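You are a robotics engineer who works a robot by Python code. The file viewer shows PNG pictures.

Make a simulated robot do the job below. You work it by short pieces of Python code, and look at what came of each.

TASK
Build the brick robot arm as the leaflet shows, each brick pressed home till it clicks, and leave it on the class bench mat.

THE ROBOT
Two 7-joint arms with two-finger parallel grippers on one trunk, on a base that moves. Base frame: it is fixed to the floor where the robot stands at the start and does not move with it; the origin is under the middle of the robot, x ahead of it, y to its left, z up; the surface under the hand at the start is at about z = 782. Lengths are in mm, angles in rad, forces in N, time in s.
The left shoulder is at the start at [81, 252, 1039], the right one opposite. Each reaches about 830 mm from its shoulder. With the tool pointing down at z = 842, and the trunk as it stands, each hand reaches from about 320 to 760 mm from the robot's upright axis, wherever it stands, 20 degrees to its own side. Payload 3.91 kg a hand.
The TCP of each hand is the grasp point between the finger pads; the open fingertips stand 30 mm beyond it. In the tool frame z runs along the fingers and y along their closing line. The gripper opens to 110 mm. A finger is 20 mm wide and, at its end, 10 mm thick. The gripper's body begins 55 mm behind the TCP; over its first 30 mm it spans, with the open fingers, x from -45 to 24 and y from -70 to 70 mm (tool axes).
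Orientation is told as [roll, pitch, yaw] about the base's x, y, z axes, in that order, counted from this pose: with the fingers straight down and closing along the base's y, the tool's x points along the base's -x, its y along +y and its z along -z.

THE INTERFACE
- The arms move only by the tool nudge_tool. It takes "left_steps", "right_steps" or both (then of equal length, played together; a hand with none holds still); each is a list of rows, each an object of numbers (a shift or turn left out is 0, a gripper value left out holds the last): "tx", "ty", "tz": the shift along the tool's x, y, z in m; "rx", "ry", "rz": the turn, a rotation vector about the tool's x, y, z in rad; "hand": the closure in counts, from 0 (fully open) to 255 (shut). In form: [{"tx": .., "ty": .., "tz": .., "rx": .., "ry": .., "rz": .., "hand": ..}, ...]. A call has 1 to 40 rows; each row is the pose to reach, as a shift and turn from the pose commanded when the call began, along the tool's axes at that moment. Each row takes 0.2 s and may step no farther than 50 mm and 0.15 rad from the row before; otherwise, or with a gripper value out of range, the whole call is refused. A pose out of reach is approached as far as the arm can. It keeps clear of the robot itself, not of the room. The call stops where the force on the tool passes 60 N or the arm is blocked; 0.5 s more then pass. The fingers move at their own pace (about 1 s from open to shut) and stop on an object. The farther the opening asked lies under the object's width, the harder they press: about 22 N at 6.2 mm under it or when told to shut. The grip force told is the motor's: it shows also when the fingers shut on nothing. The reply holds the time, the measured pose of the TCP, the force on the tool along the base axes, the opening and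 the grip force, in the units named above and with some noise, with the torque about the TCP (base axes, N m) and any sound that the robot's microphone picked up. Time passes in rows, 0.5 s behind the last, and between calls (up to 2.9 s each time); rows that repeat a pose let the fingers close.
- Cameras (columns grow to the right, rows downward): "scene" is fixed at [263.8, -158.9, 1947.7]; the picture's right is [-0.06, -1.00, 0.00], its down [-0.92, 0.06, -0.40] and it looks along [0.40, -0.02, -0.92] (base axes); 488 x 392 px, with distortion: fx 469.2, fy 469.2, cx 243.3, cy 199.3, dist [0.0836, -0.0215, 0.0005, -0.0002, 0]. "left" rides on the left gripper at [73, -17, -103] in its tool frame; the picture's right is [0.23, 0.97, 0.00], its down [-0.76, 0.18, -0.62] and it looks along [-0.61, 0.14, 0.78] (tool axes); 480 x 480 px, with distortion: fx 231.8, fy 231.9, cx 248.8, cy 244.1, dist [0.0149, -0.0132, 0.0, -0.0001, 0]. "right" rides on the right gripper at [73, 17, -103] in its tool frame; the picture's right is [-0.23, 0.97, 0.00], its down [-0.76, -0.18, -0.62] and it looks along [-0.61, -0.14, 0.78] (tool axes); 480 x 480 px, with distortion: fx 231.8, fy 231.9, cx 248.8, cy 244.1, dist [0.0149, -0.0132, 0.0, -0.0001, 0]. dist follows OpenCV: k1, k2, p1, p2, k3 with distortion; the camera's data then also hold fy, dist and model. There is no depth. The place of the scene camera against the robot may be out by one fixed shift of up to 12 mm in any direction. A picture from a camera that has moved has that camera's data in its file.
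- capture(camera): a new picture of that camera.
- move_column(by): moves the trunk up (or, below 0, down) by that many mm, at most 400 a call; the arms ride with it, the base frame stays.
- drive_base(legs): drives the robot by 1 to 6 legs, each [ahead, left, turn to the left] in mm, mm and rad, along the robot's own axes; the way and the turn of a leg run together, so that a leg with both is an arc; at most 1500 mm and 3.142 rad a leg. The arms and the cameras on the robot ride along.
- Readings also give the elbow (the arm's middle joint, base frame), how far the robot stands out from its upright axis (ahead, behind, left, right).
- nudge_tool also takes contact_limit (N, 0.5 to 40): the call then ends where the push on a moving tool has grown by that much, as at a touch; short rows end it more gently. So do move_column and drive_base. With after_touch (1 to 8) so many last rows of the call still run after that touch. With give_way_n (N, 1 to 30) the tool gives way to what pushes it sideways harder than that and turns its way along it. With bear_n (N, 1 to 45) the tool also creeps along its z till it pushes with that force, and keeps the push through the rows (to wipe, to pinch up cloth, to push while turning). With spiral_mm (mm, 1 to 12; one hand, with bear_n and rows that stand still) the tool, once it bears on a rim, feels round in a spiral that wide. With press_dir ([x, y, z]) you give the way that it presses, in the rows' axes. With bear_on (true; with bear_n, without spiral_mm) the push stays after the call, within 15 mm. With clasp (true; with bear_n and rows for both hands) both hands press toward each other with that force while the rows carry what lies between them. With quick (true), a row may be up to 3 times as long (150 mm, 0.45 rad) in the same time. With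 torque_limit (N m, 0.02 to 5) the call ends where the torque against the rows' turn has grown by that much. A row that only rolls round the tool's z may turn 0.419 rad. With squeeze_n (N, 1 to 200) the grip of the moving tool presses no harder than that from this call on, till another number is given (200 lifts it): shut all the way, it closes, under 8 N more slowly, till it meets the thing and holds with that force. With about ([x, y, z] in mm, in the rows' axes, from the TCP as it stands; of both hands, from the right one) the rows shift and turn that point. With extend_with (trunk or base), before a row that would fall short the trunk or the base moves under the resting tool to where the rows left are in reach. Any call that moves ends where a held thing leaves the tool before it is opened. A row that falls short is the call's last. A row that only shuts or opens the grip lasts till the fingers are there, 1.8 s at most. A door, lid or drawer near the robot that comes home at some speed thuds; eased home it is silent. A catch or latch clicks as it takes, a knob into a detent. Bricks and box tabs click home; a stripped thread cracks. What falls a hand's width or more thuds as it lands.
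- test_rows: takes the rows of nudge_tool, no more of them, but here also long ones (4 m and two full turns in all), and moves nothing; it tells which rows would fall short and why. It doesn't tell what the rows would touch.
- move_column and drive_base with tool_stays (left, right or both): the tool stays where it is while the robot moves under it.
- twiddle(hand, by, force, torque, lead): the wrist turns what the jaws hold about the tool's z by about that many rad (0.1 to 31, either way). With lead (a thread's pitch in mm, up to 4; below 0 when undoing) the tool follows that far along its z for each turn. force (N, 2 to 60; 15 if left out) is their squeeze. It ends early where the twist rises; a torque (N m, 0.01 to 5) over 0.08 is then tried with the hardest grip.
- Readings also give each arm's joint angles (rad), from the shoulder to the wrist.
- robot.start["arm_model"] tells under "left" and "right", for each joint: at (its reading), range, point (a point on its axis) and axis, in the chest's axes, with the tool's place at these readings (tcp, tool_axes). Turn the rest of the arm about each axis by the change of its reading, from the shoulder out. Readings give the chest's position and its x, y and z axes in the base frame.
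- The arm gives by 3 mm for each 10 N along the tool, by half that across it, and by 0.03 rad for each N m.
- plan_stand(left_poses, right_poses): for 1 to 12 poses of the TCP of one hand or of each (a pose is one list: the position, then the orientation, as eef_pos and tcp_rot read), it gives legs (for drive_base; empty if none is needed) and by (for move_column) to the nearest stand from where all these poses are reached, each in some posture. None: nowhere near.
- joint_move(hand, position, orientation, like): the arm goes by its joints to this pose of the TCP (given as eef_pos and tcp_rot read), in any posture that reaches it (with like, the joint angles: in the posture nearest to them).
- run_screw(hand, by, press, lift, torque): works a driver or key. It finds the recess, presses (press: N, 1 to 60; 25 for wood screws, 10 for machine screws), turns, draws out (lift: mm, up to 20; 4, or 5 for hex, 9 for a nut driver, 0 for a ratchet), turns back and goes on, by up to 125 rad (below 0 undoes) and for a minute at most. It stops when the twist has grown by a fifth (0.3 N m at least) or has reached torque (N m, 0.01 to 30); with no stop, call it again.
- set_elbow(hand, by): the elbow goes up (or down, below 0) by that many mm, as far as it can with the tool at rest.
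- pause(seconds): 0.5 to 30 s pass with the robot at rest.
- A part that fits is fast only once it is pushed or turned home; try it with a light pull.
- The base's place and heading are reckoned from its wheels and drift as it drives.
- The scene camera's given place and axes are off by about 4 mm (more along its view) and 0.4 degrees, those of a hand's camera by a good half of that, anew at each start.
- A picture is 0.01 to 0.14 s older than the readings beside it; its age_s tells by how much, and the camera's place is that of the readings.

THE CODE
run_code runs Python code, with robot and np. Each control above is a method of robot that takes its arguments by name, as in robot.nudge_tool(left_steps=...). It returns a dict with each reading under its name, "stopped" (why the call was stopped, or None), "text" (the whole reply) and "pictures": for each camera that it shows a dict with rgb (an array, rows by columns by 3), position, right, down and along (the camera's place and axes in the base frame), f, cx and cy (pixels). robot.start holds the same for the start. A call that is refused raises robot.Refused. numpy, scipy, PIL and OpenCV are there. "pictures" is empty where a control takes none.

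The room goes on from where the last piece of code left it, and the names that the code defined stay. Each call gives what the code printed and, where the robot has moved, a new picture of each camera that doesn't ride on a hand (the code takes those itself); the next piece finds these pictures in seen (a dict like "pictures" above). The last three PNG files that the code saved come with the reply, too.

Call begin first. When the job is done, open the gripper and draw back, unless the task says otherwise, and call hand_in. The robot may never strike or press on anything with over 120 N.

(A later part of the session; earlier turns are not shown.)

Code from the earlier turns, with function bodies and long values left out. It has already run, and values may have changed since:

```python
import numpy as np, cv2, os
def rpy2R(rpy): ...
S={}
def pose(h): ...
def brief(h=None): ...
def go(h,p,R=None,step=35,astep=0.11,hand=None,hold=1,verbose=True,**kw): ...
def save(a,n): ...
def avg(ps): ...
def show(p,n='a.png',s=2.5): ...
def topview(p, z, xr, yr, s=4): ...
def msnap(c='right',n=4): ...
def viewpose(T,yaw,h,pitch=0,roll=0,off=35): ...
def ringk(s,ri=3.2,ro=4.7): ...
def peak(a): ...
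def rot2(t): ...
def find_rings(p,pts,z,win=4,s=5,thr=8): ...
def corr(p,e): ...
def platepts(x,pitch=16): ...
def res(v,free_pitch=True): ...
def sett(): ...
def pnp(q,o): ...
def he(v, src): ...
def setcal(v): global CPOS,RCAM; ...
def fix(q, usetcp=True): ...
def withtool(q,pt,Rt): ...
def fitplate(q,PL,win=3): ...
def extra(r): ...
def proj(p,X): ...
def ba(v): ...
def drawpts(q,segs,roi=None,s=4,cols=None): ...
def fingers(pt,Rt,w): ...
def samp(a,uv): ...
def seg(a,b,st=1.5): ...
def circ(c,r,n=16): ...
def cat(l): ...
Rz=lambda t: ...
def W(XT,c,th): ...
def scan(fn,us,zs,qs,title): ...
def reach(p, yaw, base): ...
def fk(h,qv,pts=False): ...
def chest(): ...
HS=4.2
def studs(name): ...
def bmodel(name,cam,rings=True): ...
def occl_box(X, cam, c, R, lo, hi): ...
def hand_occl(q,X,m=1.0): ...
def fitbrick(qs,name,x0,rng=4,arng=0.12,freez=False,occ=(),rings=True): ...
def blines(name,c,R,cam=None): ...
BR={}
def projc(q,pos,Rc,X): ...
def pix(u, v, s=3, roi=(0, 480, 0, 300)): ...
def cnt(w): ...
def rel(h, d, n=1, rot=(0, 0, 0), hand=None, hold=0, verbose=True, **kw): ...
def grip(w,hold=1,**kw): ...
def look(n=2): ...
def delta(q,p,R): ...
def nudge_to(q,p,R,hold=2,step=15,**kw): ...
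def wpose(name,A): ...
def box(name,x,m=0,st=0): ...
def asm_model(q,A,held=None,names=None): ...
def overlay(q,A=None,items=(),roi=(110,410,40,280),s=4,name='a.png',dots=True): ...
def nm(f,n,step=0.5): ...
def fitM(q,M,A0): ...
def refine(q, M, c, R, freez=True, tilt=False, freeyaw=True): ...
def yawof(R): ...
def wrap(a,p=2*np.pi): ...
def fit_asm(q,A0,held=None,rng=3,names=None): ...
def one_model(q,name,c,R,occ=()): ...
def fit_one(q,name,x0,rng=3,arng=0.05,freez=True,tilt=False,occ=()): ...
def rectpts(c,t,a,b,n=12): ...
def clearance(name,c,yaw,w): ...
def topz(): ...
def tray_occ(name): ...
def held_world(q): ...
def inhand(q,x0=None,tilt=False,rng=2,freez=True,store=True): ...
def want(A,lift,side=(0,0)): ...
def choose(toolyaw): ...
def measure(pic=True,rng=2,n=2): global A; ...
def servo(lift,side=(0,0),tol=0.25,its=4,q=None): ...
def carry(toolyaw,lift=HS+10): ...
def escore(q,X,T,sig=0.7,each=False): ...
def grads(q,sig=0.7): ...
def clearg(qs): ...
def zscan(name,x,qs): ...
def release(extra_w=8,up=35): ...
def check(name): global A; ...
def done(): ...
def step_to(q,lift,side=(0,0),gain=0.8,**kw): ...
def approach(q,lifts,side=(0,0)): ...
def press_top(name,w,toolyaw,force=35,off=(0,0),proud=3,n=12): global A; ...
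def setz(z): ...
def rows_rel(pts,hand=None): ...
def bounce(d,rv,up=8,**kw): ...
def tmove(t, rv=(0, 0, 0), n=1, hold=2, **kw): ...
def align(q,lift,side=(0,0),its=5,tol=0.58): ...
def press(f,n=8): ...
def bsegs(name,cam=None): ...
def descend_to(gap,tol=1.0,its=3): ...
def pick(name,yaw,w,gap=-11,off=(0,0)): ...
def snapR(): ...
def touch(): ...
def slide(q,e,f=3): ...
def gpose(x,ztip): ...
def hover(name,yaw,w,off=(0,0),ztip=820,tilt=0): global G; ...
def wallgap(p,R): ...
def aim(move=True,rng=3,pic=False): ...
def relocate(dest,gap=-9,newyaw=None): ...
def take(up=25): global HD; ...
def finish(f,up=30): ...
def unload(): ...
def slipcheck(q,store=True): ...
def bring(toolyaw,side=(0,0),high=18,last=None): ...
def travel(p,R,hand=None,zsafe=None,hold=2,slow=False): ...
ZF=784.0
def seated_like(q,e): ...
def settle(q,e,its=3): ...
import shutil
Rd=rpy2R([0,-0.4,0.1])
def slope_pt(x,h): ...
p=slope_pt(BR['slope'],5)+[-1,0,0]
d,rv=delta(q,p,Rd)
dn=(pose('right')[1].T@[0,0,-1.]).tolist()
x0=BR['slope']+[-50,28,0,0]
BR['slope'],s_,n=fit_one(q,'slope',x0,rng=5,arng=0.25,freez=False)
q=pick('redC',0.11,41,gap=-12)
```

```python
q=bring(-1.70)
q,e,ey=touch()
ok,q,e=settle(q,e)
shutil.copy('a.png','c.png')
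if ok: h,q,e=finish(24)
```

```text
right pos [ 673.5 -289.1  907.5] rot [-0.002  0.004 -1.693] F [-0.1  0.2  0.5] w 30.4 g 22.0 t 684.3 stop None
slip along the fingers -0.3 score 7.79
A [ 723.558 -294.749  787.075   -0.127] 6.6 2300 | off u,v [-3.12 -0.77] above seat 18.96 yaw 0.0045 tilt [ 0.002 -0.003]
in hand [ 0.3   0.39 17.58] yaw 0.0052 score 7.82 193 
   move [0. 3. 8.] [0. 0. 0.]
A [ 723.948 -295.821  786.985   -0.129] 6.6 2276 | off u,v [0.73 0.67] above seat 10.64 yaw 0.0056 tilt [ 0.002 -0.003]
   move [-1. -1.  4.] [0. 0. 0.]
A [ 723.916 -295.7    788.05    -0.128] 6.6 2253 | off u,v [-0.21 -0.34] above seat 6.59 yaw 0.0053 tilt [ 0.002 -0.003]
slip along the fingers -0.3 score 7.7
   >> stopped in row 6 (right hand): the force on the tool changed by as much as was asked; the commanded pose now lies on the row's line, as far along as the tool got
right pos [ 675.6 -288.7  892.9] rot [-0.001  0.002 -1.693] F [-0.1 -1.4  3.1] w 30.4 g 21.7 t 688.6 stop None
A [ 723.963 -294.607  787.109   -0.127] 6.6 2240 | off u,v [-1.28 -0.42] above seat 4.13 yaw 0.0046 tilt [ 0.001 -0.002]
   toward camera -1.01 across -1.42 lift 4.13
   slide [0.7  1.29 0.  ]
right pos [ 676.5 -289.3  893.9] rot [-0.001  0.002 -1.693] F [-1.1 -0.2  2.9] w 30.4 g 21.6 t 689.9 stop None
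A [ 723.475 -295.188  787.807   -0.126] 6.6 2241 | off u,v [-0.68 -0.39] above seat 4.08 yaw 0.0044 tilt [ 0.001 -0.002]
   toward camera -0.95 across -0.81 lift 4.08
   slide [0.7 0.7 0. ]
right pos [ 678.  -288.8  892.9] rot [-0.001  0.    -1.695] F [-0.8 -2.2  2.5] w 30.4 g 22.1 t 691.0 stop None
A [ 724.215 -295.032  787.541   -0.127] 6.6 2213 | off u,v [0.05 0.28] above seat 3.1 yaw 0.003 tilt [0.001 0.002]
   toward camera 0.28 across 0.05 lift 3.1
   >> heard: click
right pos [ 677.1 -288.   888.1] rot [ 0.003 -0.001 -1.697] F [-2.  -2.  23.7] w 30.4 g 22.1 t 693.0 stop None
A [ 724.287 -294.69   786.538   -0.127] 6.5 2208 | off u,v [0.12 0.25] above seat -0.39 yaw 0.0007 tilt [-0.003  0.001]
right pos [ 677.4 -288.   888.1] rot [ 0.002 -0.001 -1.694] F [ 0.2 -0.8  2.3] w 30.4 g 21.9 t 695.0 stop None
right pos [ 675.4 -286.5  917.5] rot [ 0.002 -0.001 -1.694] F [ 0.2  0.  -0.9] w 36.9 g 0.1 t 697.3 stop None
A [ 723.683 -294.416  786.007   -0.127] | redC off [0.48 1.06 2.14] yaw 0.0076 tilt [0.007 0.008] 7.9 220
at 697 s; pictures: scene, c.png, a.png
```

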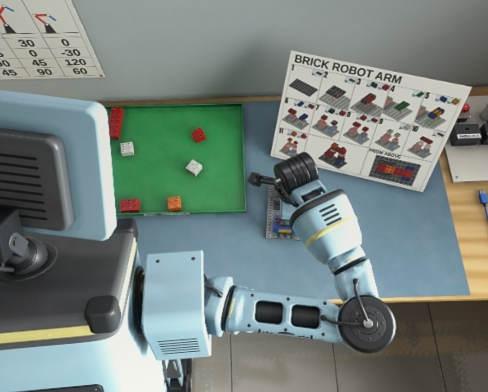

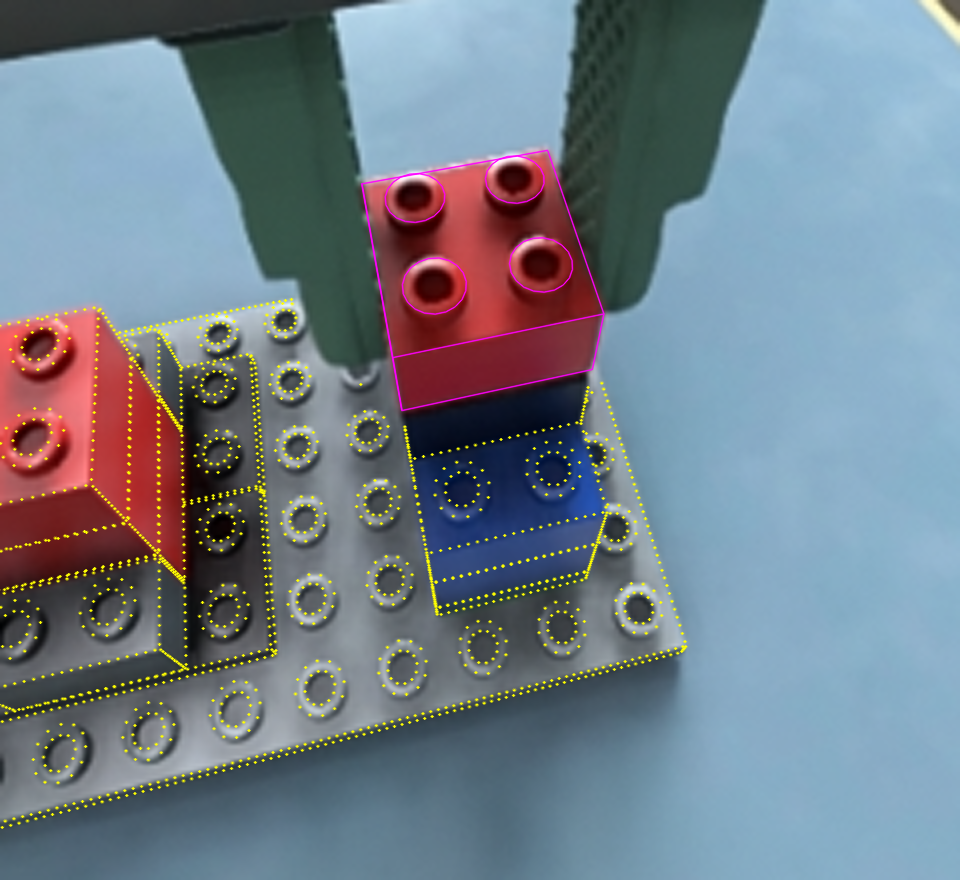

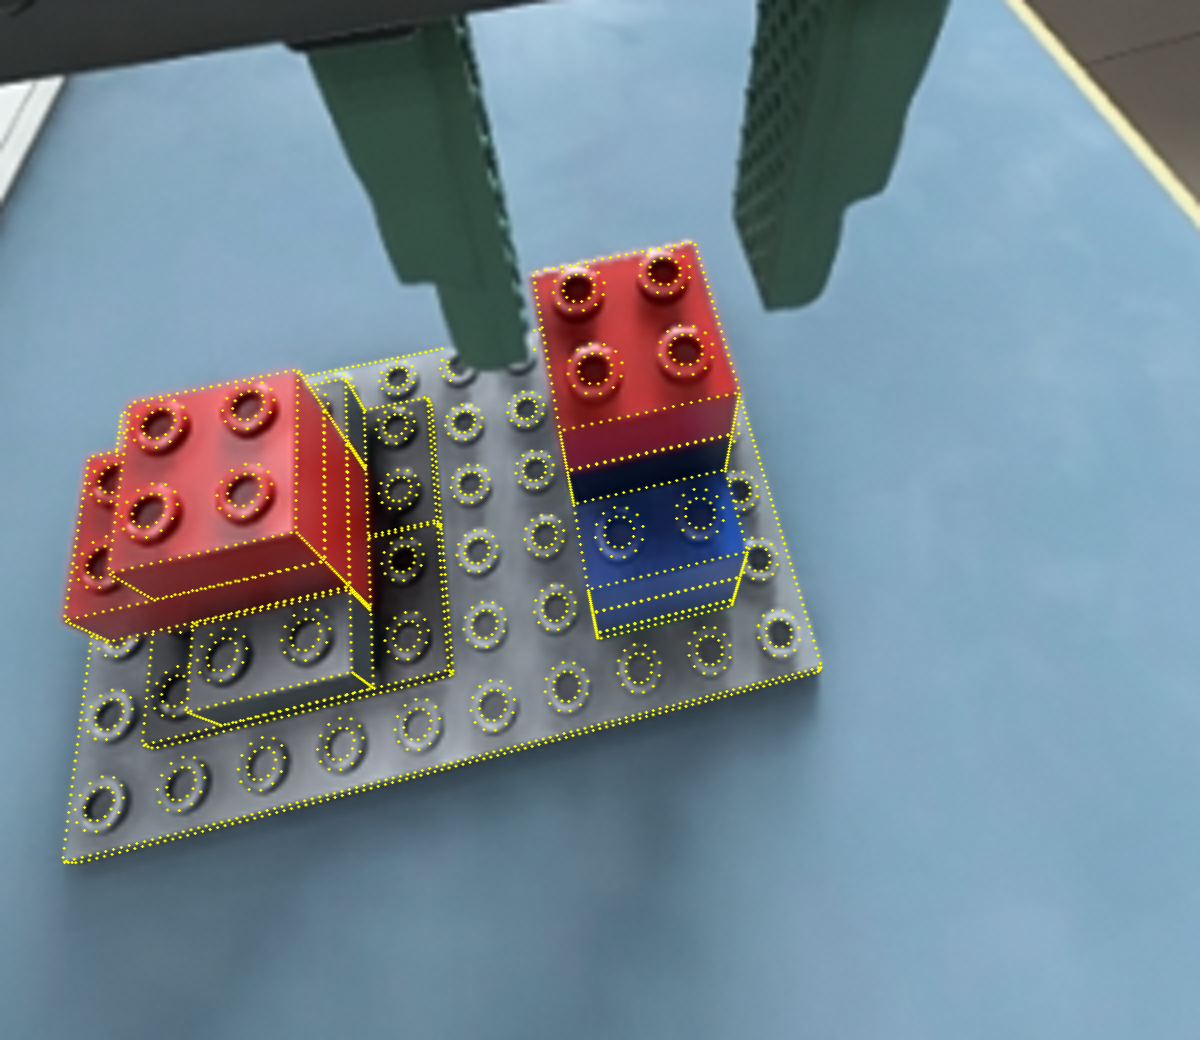

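```python
q=pick('red23B',0.01,56,gap=-12)
shutil.copy('a.png','c.png')
q=bring(-1.70)
q,e,ey=touch()
ok,q,e=settle(q,e)
```

```text
wall gap 280.2
right pos [766.2 114.2 850. ] rot [ 0.001 -0.002  0.01 ] F [-0.4 -0.3 -1.1] w 55.6 g 0.1 t 702.4 stop None
red23B [761.92 115.57 803.2    1.58] 6.8 301 delta [-3.7  2.1] [-0.001  0.003  0.003] gap 16.9 [(14.1, 'wall'), (59.4, 'orange')]
red23B [761.92 116.51 803.2    1.59] 6.7 301 delta [-0.6  0.2] [0.    0.002 0.004] gap 9.5 [(11.0, 'wall'), (62.2, 'orange')]
red23B [760.91 116.08 803.2    1.58] 6.4 301 delta [ 1.9 -0.7] [ 0.     0.002 -0.001] gap -13.1 [(7.4, 'wall'), (62.9, 'orange')]
red23B [761.82 115.9  803.2    1.58] 6.5 301 delta [-0.   0.4] [-0.     0.002  0.002] gap -11.6 [(10.3, 'wall'), (61.5, 'orange')]
right pos [761.5 115.8 822.2] rot [ 0.001 -0.002  0.01 ] F [-1.2  0.9 -0.3] w 46.7 g 22.0 t 707.6 stop None
in hand [-0.48  0.07 18.41] yaw 1.5722 score 6.21 270 
in hand [ 0.29  0.16 17.79] yaw 1.5785 score 6.22 270 
right pos [763.  115.3 846.6] rot [ 0.001 -0.004  0.01 ] F [-0.2  0.2  0. ] w 46.7 g 21.8 t 708.9 stop None
in hand [-0.79  0.   19.  ] yaw 1.5782 score 6.9 276 ('tilt', array([ 0.001, -0.006, -1.   ]))
in hand [-0.8  -0.01 19.02] yaw 1.5753 score 6.89 276 
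in hand [-0.43  0.07 18.41] yaw 1.5758 score 6.95 270 
right pos [ 746.5 -298.3  905.8] rot [-0.003 -0.007 -1.698] F [ 0.4  0.7 -0.6] w 46.7 g 21.4 t 716.6 stop None
slip along the fingers -0.2 score 7.62
A [ 724.058 -295.083  786.902   -0.131] 6.3 2209 | off u,v [-1.95 -1.68] above seat 17.08 yaw 0.0035 tilt [0.004 0.006]
in hand [-0.37  0.25 18.09] yaw 1.5761 score 7.46 280 
   move [2. 2. 6.] [0. 0. 0.]
A [ 723.672 -295.32   787.075   -0.131] 6.2 2106 | off u,v [-0.48  1.73] above seat 11.12 yaw 0.0035 tilt [ 0.006 -0.001]
   move [-2.  0.  4.] [0. 0. 0.]
A [ 724.406 -295.302  787.405   -0.131] 6.3 2134 | off u,v [-1.28 -0.71] above seat 6.76 yaw 0.0032 tilt [ 0.006 -0.001]
   move [1. 1. 0.] [0. 0. 0.]
A [ 724.475 -295.033  787.326   -0.13 ] 5.9 2105 | off u,v [0.04 0.76] above seat 7.62 yaw 0.0027 tilt [ 0.006 -0.002]
   move [-1.  0.  0.] [0. 0. 0.]
A [ 724.507 -295.023  786.746   -0.13 ] 6.2 2132 | off u,v [ 0.38 -0.67] above seat 6.58 yaw 0.0029 tilt [ 0.007 -0.002]
   move [1. 0. 0.] [0. 0. 0.]
A [ 724.673 -295.234  786.706   -0.129] 6.1 2082 | off u,v [0.14 0.34] above seat 6.57 yaw 0.0033 tilt [ 0.005 -0.002]
slip along the fingers -0.2 score 7.45
   >> stopped in row 4 (right hand): the force on the tool changed by as much as was asked; the commanded pose now lies on the row's line, as far along as the tool got
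right pos [ 748.9 -297.6  892.2] rot [-0.003  0.002 -1.698] F [-0.7 -0.5  4.2] w 46.7 g 21.9 t 722.6 stop None
A [ 724.342 -294.956  786.254   -0.126] 6.3 2060 | off u,v [0.23 0.4 ] above seat 4.08 yaw -0.0014 tilt [ 0.003 -0.002]
   toward camera -0.17 across 0.1 lift 4.08
at 723 s; pictures: scene, c.png, a.png
```

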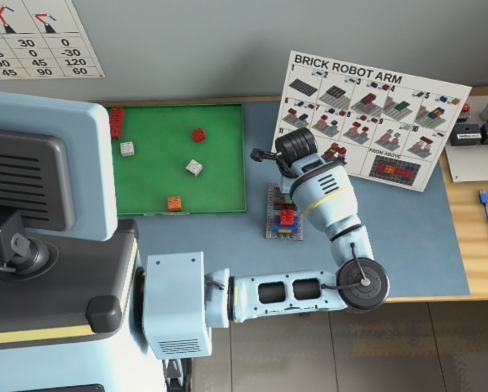

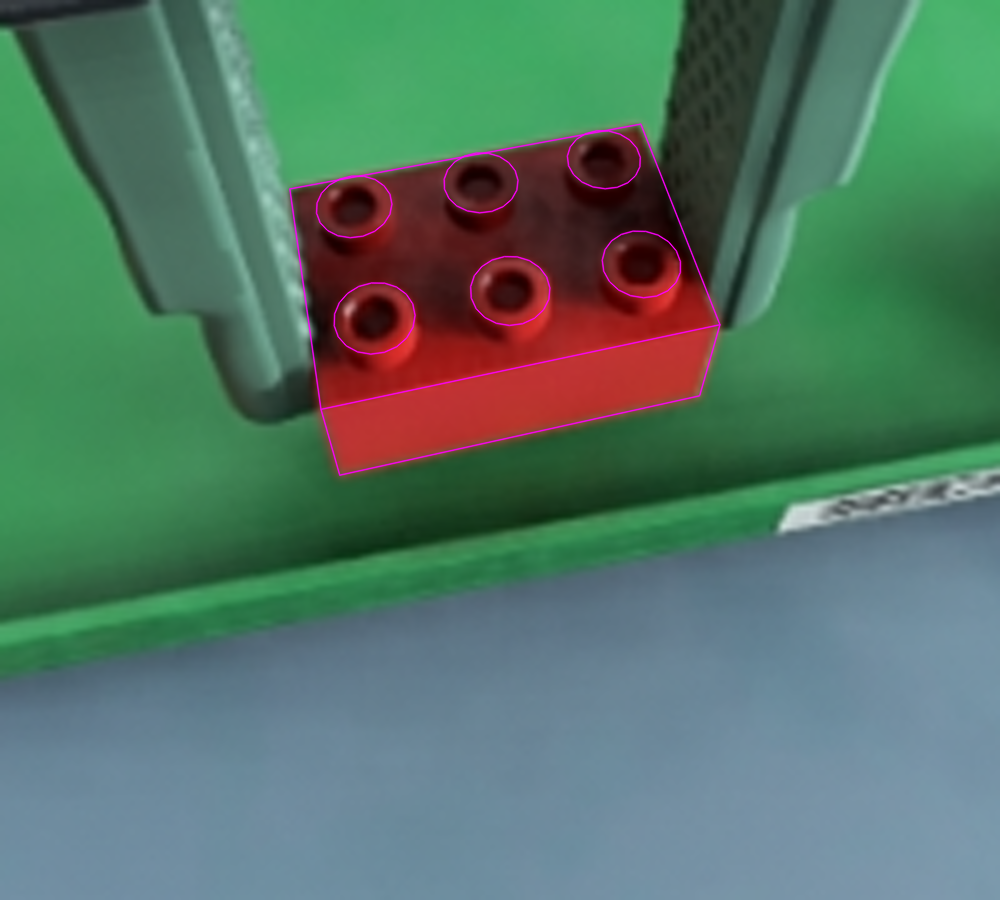

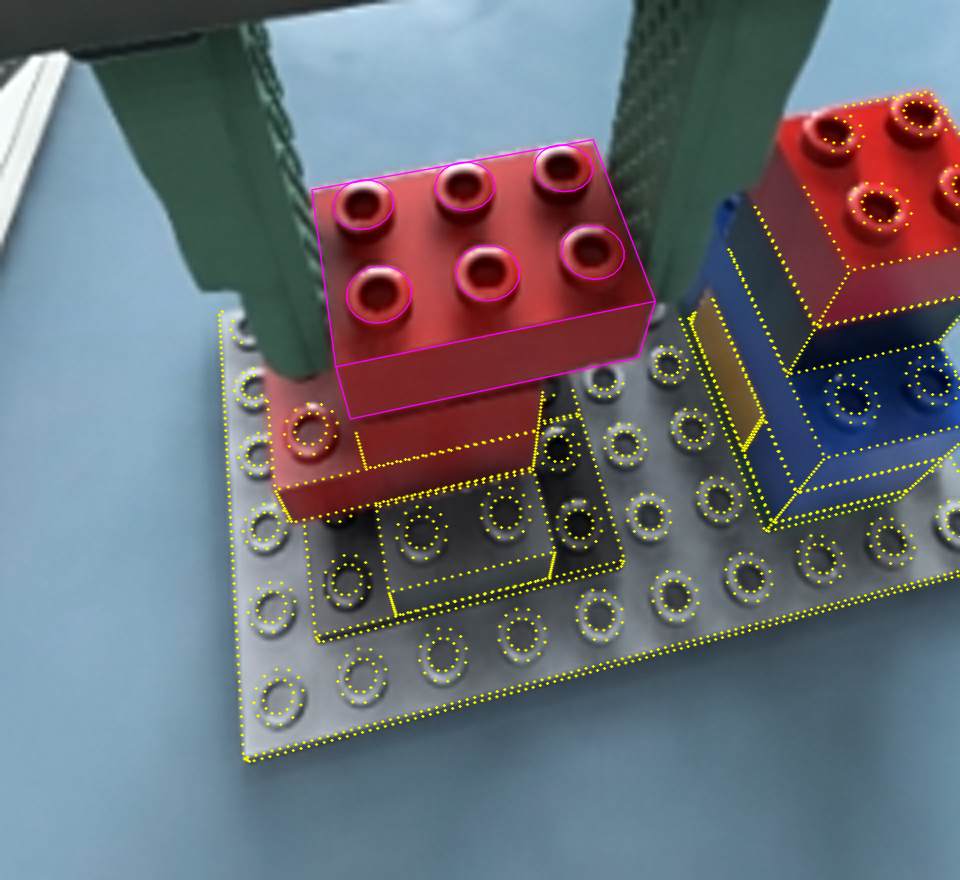

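```python
h,q,e=finish(24)
```

```text
>> heard: click
right pos [ 748.  -296.6  889.5] rot [ 0.     0.001 -1.701] F [-2.3 -1.7 24.1] w 46.7 g 22.5 t 724.5 stop None
A [ 724.606 -294.223  787.199   -0.128] 6.0 2032 | off u,v [0.21 0.5 ] above seat 0.65 yaw -0.0019 tilt [-0.001 -0.   ]
right pos [ 748.2 -296.7  889.7] rot [-0.001  0.001 -1.699] F [-1.  -0.1  3.3] w 46.7 g 21.5 t 726.6 stop None
right pos [ 747.6 -296.3  917. ] rot [ 0.001  0.001 -1.699] F [-0.4 -0.2 -0.2] w 52.4 g 0.1 t 729.3 stop None
A [ 724.503 -294.797  786.71    -0.126] | red23B off [0.21 0.29 0.63] yaw -0.0036 tilt [0.009 0.002] 7.5 301
at 729 s; pictures: scene, a.png
```

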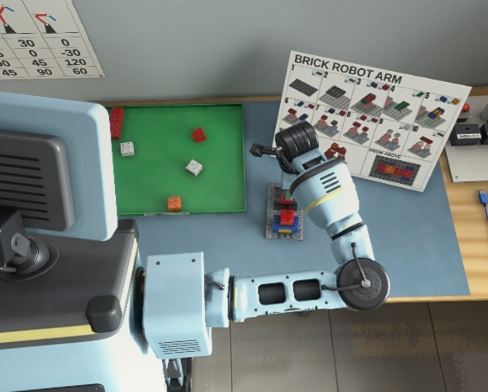

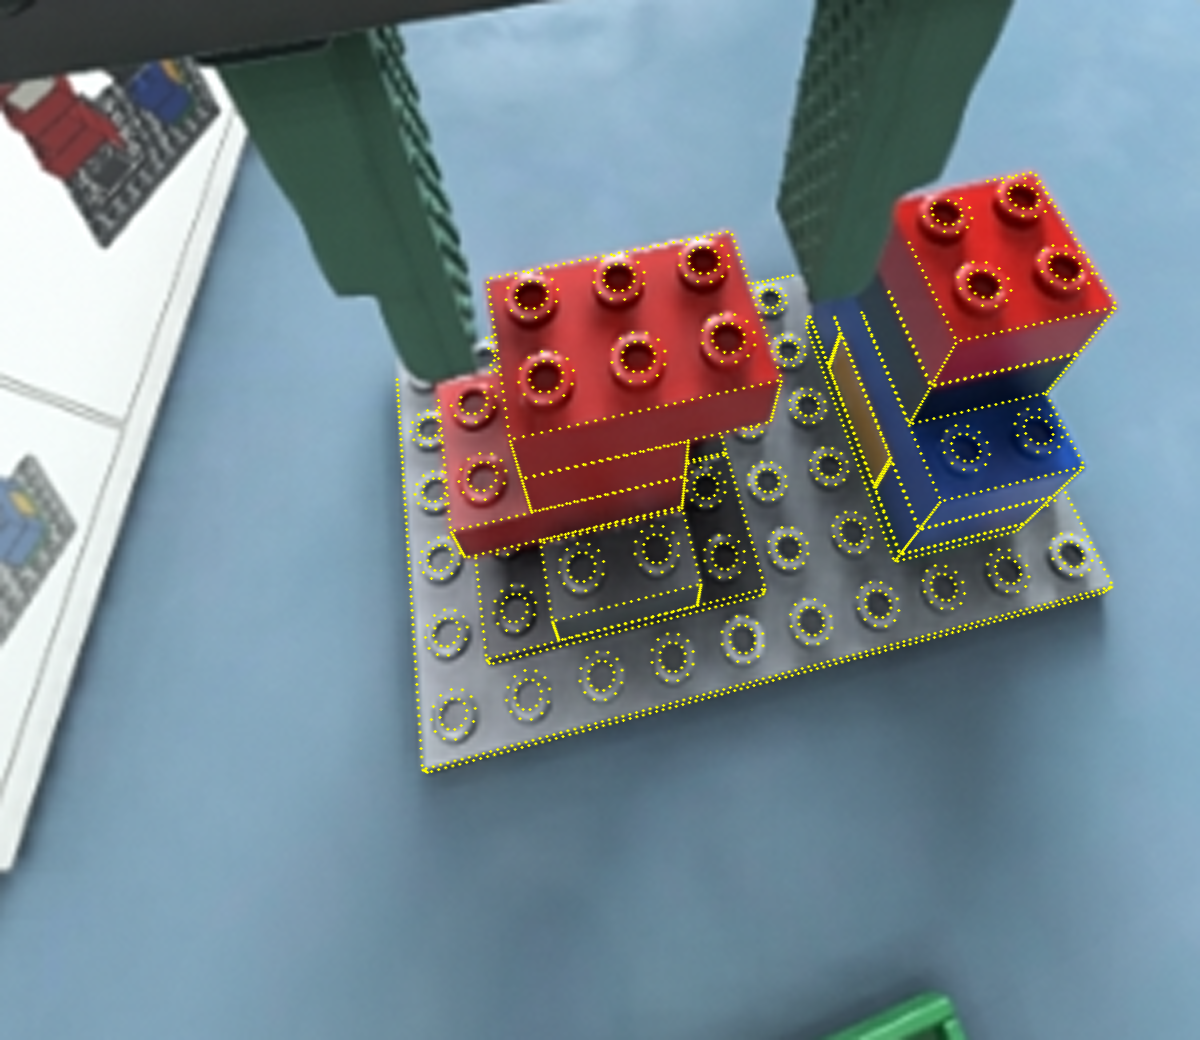

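```python
q=pick('whiteA',0.1,41,off=(4,0),gap=-12)
shutil.copy('a.png','c.png')
q=bring(-0.125)
q,e,ey=touch()
ok,q,e=settle(q,e)
```

```text
wall gap 104.4
right pos [941.5 127.4 846.5] rot [0.    0.005 0.096] F [-0.2  0.2 -0.2] w 40.7 g 0.1 t 734.8 stop None
whiteA [933.71 128.63 803.2    0.1 ] 9.0 220 delta [-3.1  1.8] [-0.001 -0.005  0.003] gap 13.3 [(22.3, 'red26'), (62.6, 'wall')]
whiteA [934.83 129.87 803.2    0.11] 8.6 252 delta [1.2 0.2] [-0.001 -0.003  0.014] gap 9.9 [(25.2, 'red26'), (59.9, 'wall')]
whiteA [935.07 129.04 803.2    0.11] 8.3 252 delta [ 1.4 -0.4] [ 0.001 -0.005 -0.004] gap -10.9 [(25.6, 'red26'), (60.1, 'wall')]
whiteA [934.58 129.58 803.2    0.11] 8.3 220 delta [0. 1.] [ 0.001 -0.005 -0.007] gap -11.9 [(24.9, 'red26'), (60.9, 'wall')]
right pos [939.1 128.6 821.2] rot [-0.001  0.006  0.114] F [0.6 0.2 0. ] w 30.5 g 21.7 t 739.8 stop None
in hand [ 3.71  0.06 18.11] yaw 0.0039 score 8.51 197 
in hand [ 3.51  0.01 18.52] yaw 0.0036 score 8.52 197 
right pos [938.  130.4 847.4] rot [-0.001  0.006  0.114] F [0.7 0.1 0. ] w 30.5 g 22.3 t 741.1 stop None
in hand [ 3.72  0.06 18.23] yaw 0.0065 score 8.78 196 ('tilt', array([ 0.002, -0.006, -1.   ]))
in hand [ 3.72  0.06 18.21] yaw 0.0049 score 8.77 196 
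in hand [ 3.72  0.06 18.21] yaw 0.0049 score 8.76 197 
right pos [ 745.4 -299.6  924.7] rot [ 0.004 -0.002 -0.124] F [ 0.  -0.5 -0.4] w 30.5 g 22.0 t 749.2 stop None
slip along the fingers 4.3 score 8.0
A [ 724.632 -294.6    787.98    -0.125] 7.1 1653 | off u,v [ 1.46 -1.94] above seat 11.61 yaw 0.0006 tilt [-0.001 -0.003]
in hand [ 3.18 -0.16 23.54] yaw -0.0041 score 7.95 192 
   move [1. 2. 0.] [0. 0. 0.]
A [ 724.78  -294.533  787.259   -0.126] 7.4 1706 | off u,v [-0.3   0.82] above seat 10.82 yaw 0.0012 tilt [-0.002 -0.002]
   move [ 0. -1.  4.] [0. 0. 0.]
A [ 724.531 -294.186  786.849   -0.126] 7.4 1645 | off u,v [-0.23 -0.95] above seat 8.23 yaw 0.0001 tilt [-0.001 -0.002]
   move [0. 1. 1.] [0. 0. 0.]
A [ 724.079 -294.621  787.258   -0.126] 7.1 1701 | off u,v [-0.36  0.68] above seat 6.69 yaw 0.0005 tilt [-0.001 -0.003]
   move [ 0. -1.  0.] [0. 0. 0.]
A [ 724.385 -294.847  786.218   -0.127] 7.1 1623 | off u,v [-0.19 -0.15] above seat 6.85 yaw 0.0019 tilt [-0.001 -0.003]
slip along the fingers 0.0 score 7.95
   >> stopped in row 4 (right hand): the force on the tool changed by as much as was asked; the commanded pose now lies on the row's line, as far along as the tool got
right pos [ 743.1 -298.   916.8] rot [ 0.004  0.    -0.124] F [-1.2  0.9  2.1] w 30.5 g 21.6 t 754.4 stop None
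A [ 723.746 -294.582  787.012   -0.125] 7.2 1609 | off u,v [-0.26 -1.04] above seat 4.12 yaw 0.0 tilt [ 0.001 -0.003]
   toward camera -0.33 across -1.17 lift 4.12
   slide [0.   1.04 0.  ]
right pos [ 744.2 -297.8  916.5] rot [ 0.001  0.001 -0.125] F [-1.1 -0.4  2.9] w 30.5 g 21.9 t 755.6 stop None
A [ 724.865 -294.438  787.474   -0.126] 7.4 1607 | off u,v [-0.23 -0.43] above seat 4.02 yaw 0.0007 tilt [ 0.002 -0.001]
   toward camera -0.3 across -0.55 lift 4.02
   slide [0.  0.7 0. ]
right pos [ 744.3 -297.8  916.5] rot [ 0.001  0.001 -0.125] F [-1.9 -1.   2.7] w 30.5 g 22.0 t 756.8 stop None
A [ 724.958 -294.47   787.451   -0.126] 7.1 1609 | off u,v [-0.23 -0.4 ] above seat 4.04 yaw 0.0006 tilt [ 0.002 -0.001]
   toward camera -0.32 across -0.53 lift 4.04
   slide [0.  0.7 0. ]
right pos [ 744.3 -294.9  914.3] rot [ 0.001  0.001 -0.125] F [-2.  -2.3  2.1] w 30.5 g 21.8 t 758.0 stop None
A [ 724.37  -293.196  786.056   -0.126] 7.3 1647 | off u,v [-0.65  0.53] above seat 3.06 yaw 0.0002 tilt [ 0.001 -0.   ]
   toward camera 0.68 across 0.54 lift 3.06
at 758 s; pictures: scene, c.png, a.png
```

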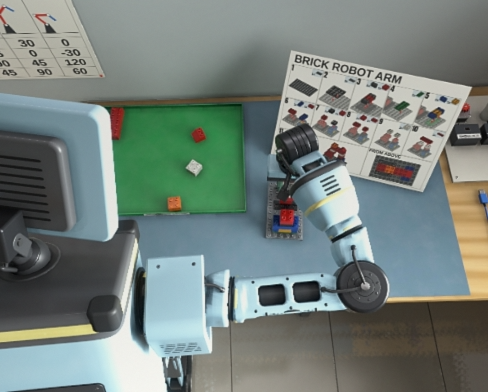

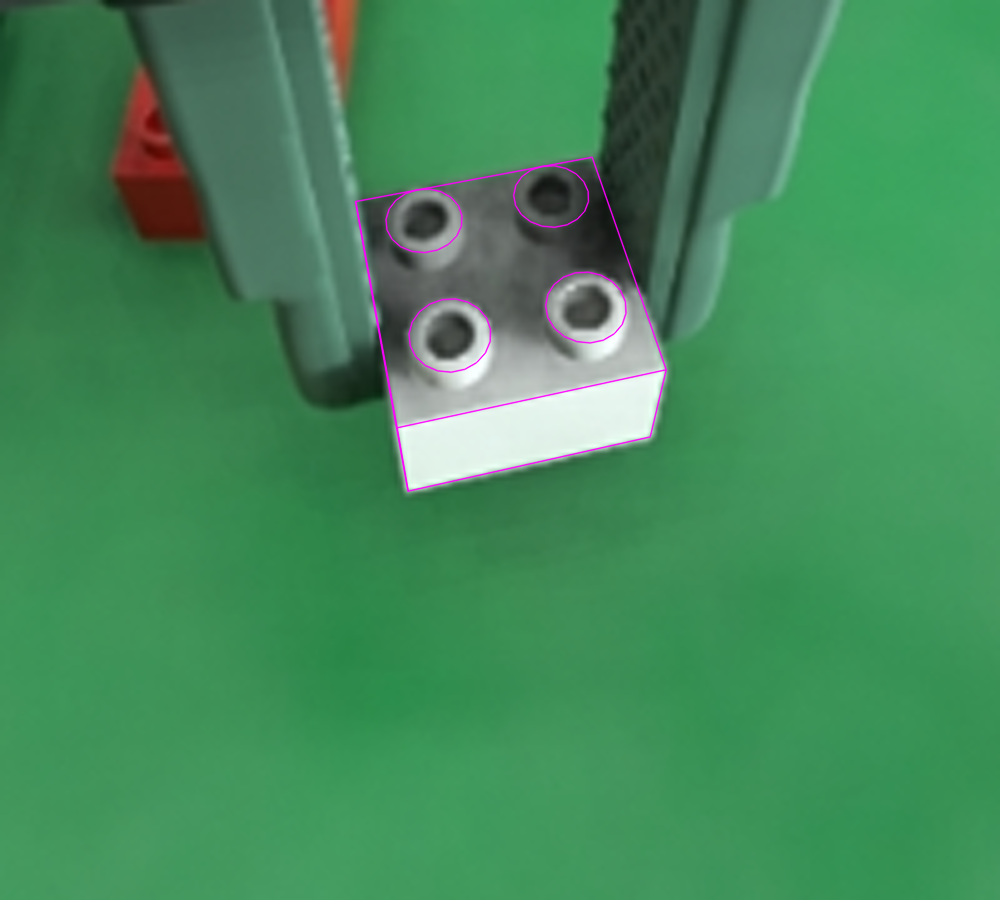

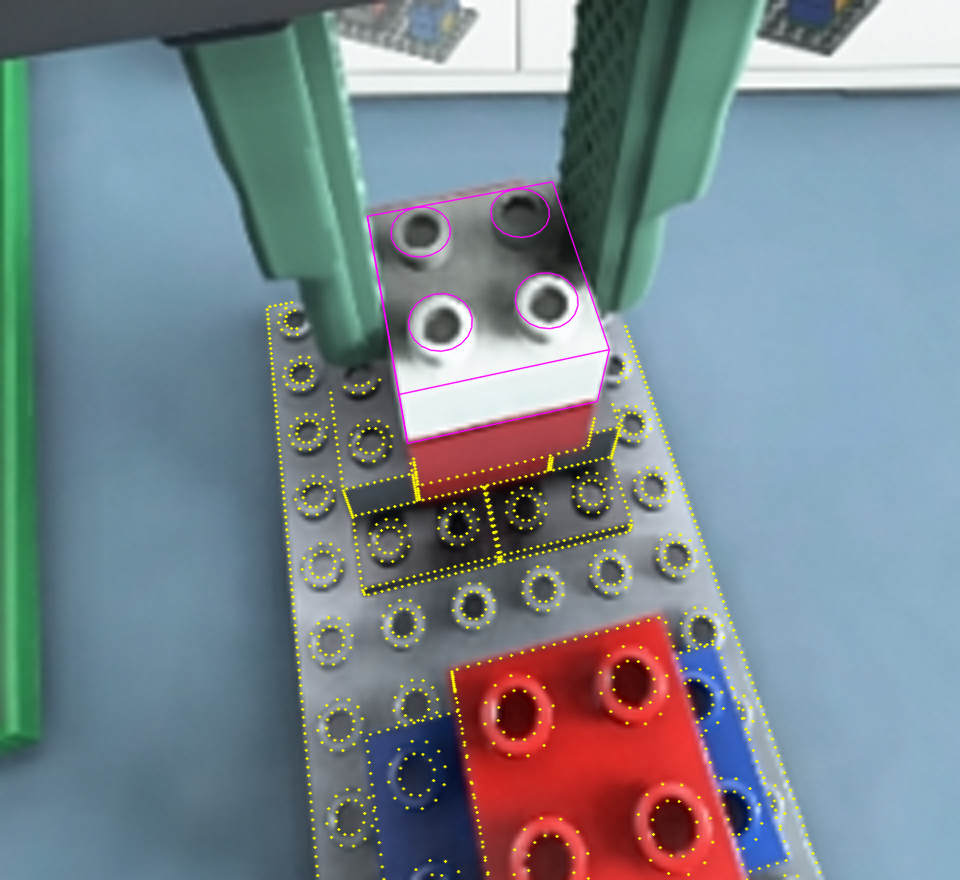

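```python
h,q,e=finish(22)
```

```text
>> heard: click
right pos [ 743.8 -296.1  909.4] rot [-0.003 -0.007 -0.129] F [-0.8 -0.3 23.9] w 30.5 g 22.7 t 759.9 stop None
A [ 724.543 -294.109  786.919   -0.126] 7.1 1657 | off u,v [-0.55  0.52] above seat -1.7 yaw -0.0019 tilt [-0.007  0.003]
right pos [ 744.  -295.9  910.2] rot [ 0.001 -0.002 -0.125] F [-0.9 -1.7  2.7] w 30.5 g 21.7 t 762.0 stop None
right pos [ 744.4 -293.7  940.1] rot [ 0.001 -0.002 -0.125] F [-0.2  0.5 -0.4] w 36.7 g 0.0 t 764.6 stop None
A [ 724.87  -294.03   786.793   -0.124] | whiteA off [-0.93  0.39  1.36] yaw 0.0064 tilt [-0.021 -0.011] 9.0 252
at 765 s; pictures: scene, a.png
```

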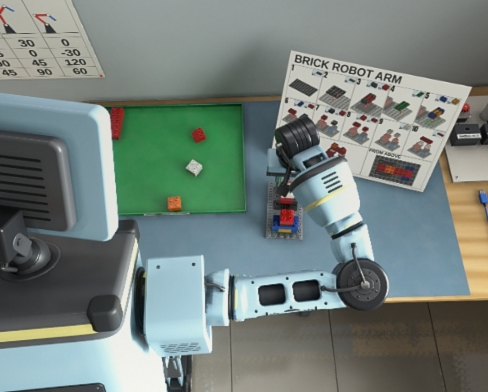

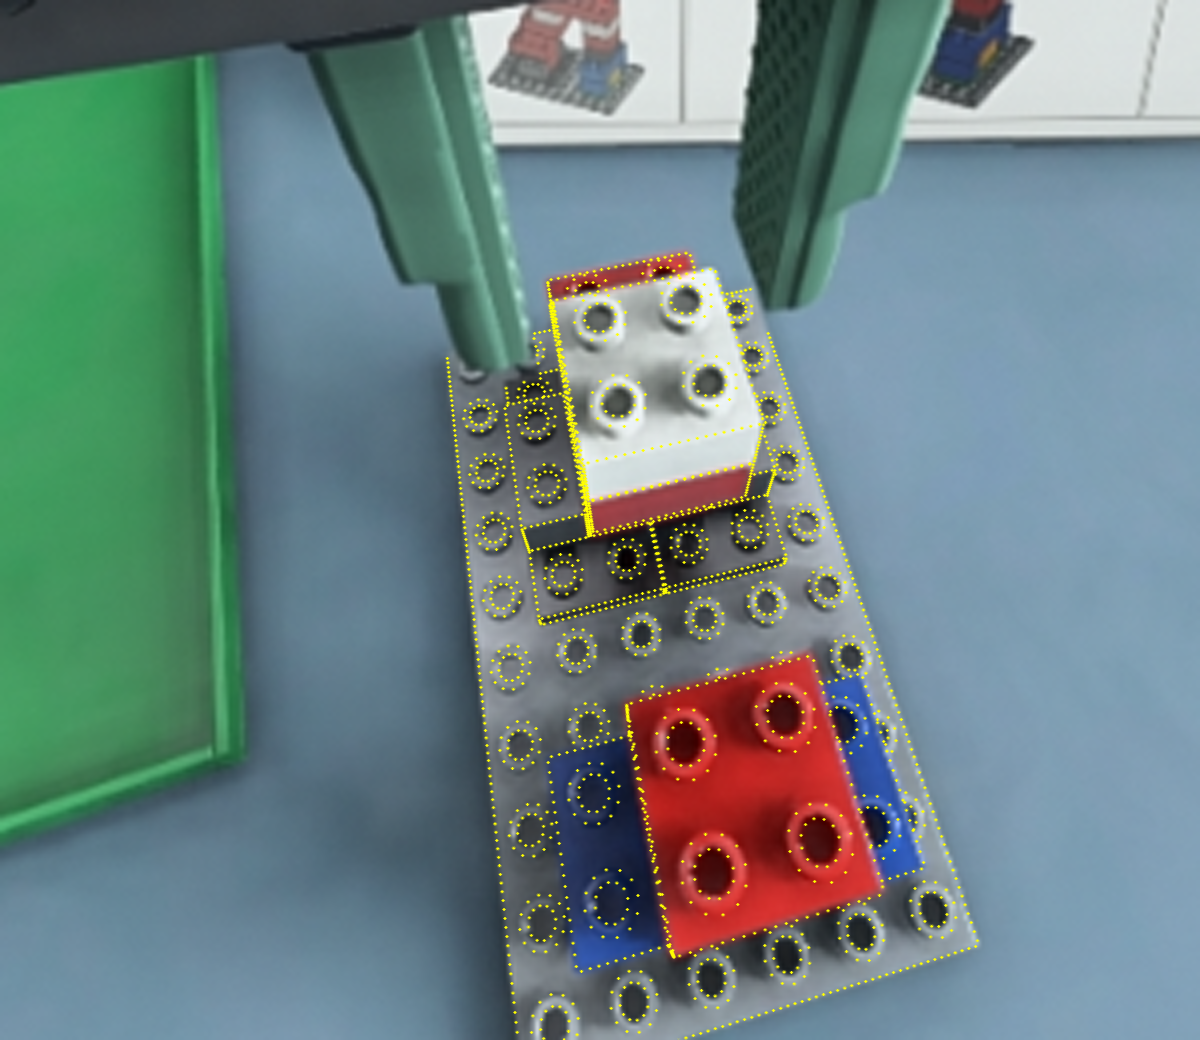

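```python
q=pick('whiteB',-0.66,41,gap=-12.5)
shutil.copy('a.png','c.png')
q=bring(-1.70)
q,e,ey=touch()
ok,q,e=settle(q,e)
```

```text
wall gap 154.4
right pos [863.2 -58.4 852. ] rot [-0.001  0.003 -0.667] F [0.  0.  0.3] w 40.8 g 0.0 t 768.5 stop None
whiteB [863.19 -56.18 803.2    0.9 ] 8.2 220 delta [0.4 1.9] [-0.    -0.003 -0.   ] gap 18.9 [(60.8, 'slope'), (83.7, 'orange')]
whiteB [863.19 -55.13 803.2    0.9 ] 7.9 220 delta [0.3 0.3] [-0.001 -0.003 -0.001] gap 5.6 [(61.6, 'slope'), (82.1, 'orange')]
whiteB [862.97 -54.63 803.2    0.9 ] 7.8 252 delta [ 0.2 -0.5] [-0.001 -0.003 -0.005] gap 7.0 [(62.2, 'slope'), (81.2, 'orange')]
whiteB [862.36 -55.57 803.2    0.9 ] 7.2 252 delta [-0.4  0.8] [-0.001 -0.004 -0.001] gap -11.8 [(61.4, 'slope'), (82.5, 'orange')]
right pos [863.6 -56.2 821.4] rot [-0.001  0.003 -0.667] F [-0.1  0.2  0.3] w 30.5 g 22.1 t 773.7 stop None
in hand [ 0.83  0.03 18.24] yaw 1.5649 score 7.33 189 
in hand [ 1.18  0.09 17.68] yaw 1.5664 score 7.33 189 
right pos [864.7 -55.2 844.5] rot [-0.001  0.003 -0.667] F [0.3 0.5 0.2] w 30.5 g 22.0 t 775.0 stop None
in hand [ 1.54  0.21 17.12] yaw 1.5711 score 7.68 194 ('tilt', array([ 0.01 , -0.002, -1.   ]))
in hand [ 1.56  0.21 17.09] yaw 1.5707 score 7.67 194 
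in hand [ 1.1  0.1 17.9] yaw 1.5697 score 7.63 194 
right pos [ 676.3 -288.5  927.3] rot [ 0.002  0.001 -1.693] F [-0.4  0.3  0.1] w 30.5 g 21.7 t 781.7 stop None
slip along the fingers -0.3 score 8.97
A [ 726.344 -293.185  787.221   -0.123] 6.9 2413 | off u,v [-2.23  0.11] above seat 20.01 yaw 0.0007 tilt [-0.003 -0.001]
in hand [ 1.41  0.33 17.12] yaw 1.571 score 9.09 189 
   move [0. 2. 9.] [0. 0. 0.]
A [ 724.88  -293.548  787.261   -0.122] 6.7 2377 | off u,v [ 0.23 -1.05] above seat 9.69 yaw 0.0002 tilt [-0.002 -0.   ]
   move [1. 0. 3.] [0. 0. 0.]
A [ 724.418 -294.722  786.652   -0.123] 6.9 2385 | off u,v [0.19 1.2 ] above seat 6.84 yaw 0.0001 tilt [-0.001  0.   ]
   move [-1.  0.  0.] [0. 0. 0.]
A [ 725.02  -293.714  786.429   -0.123] 6.7 2397 | off u,v [0.2  0.06] above seat 6.72 yaw 0.0 tilt [-0.002 -0.   ]
slip along the fingers -0.3 score 8.92
   >> stopped in row 6 (right hand): the force on the tool changed by as much as was asked; the commanded pose now lies on the row's line, as far along as the tool got
right pos [ 677.6 -290.   911.1] rot [ 0.002  0.001 -1.693] F [-1.4 -0.1  2.5] w 30.5 g 22.3 t 786.8 stop None
A [ 724.596 -295.419  786.905   -0.122] 6.8 2383 | off u,v [0.42 0.71] above seat 4.03 yaw 0.0015 tilt [-0.002  0.001]
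   toward camera 0.17 across 0.3 lift 4.03
at 787 s; pictures: scene, c.png, a.png
```

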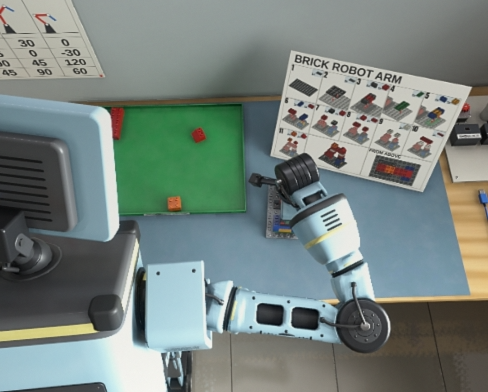

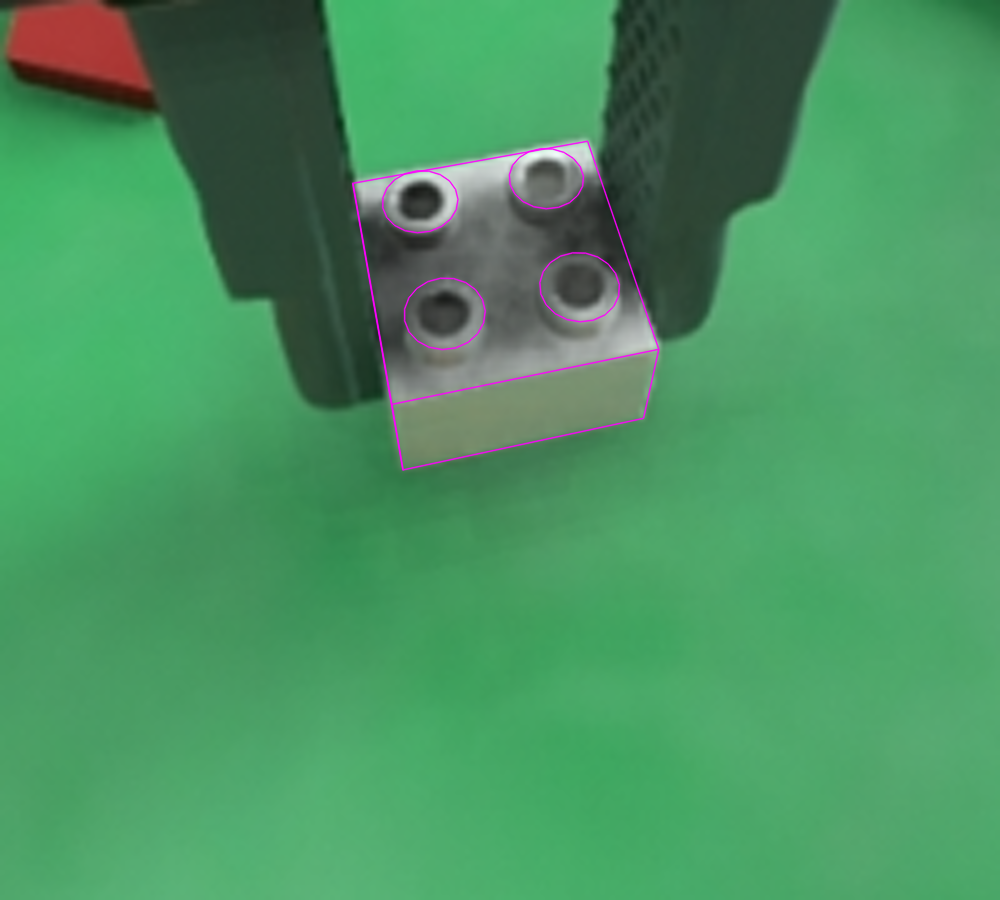

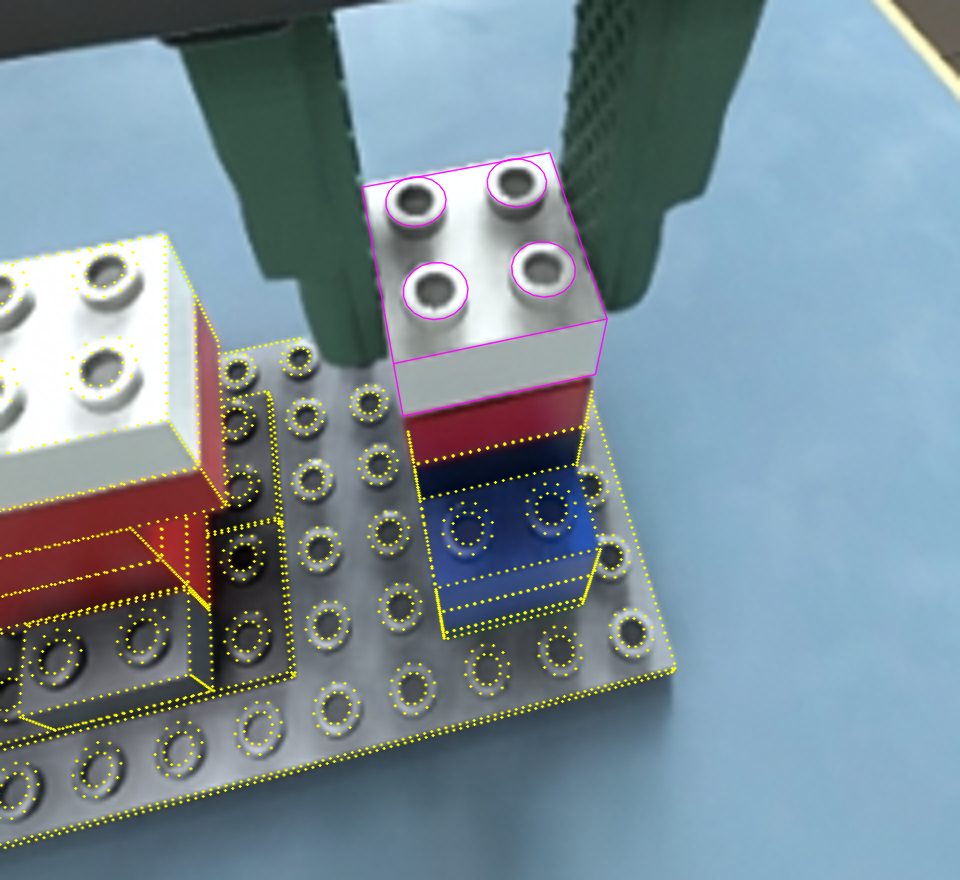

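```python
h,q,e=finish(22)
brief('left'); print(S['left_elbow'],S['chest position'],S['trunk travel left (down, up)'],S['robot x, y, heading'],S['right_joint angles'])
```

```text
>> heard: click
right pos [ 678.8 -288.7  906.4] rot [ 0.004  0.001 -1.695] F [-0.7  0.  21.6] w 30.5 g 21.9 t 788.6 stop None
A [ 725.811 -294.31   786.29    -0.124] 6.8 2379 | off u,v [0.41 0.59] above seat 0.41 yaw 0.0007 tilt [-0.005  0.   ]
right pos [ 679.1 -289.1  906.5] rot [ 0.     0.002 -1.695] F [-0.7  1.9  1.9] w 30.5 g 21.5 t 790.7 stop None
right pos [ 679.  -290.7  938.7] rot [ 0.     0.002 -1.695] F [-0.3 -0.2 -0.4] w 36.7 g 0.1 t 793.3 stop None
A [ 725.47  -295.05   786.758   -0.123] | whiteB off [0.73 0.58 1.61] yaw 0.0005 tilt [ 0.01  -0.005] 9.2 252
left pos [ 800.2  474.3 1159.2] rot [ 0.002 -0.004  0.302] F [-0.6 -0.5  0.6] w 110.1 g 0.0 t 793.3 stop None
[629.7, 687.1, 1203.0] [440.9, 199.0, 1048.4] [-299.0, 215.0] [373.5, 199.5, 0.007] [2.197, 1.855, -1.286, 2.236, -1.375, 1.827, -1.037]
at 793 s; pictures: scene, a.png
```

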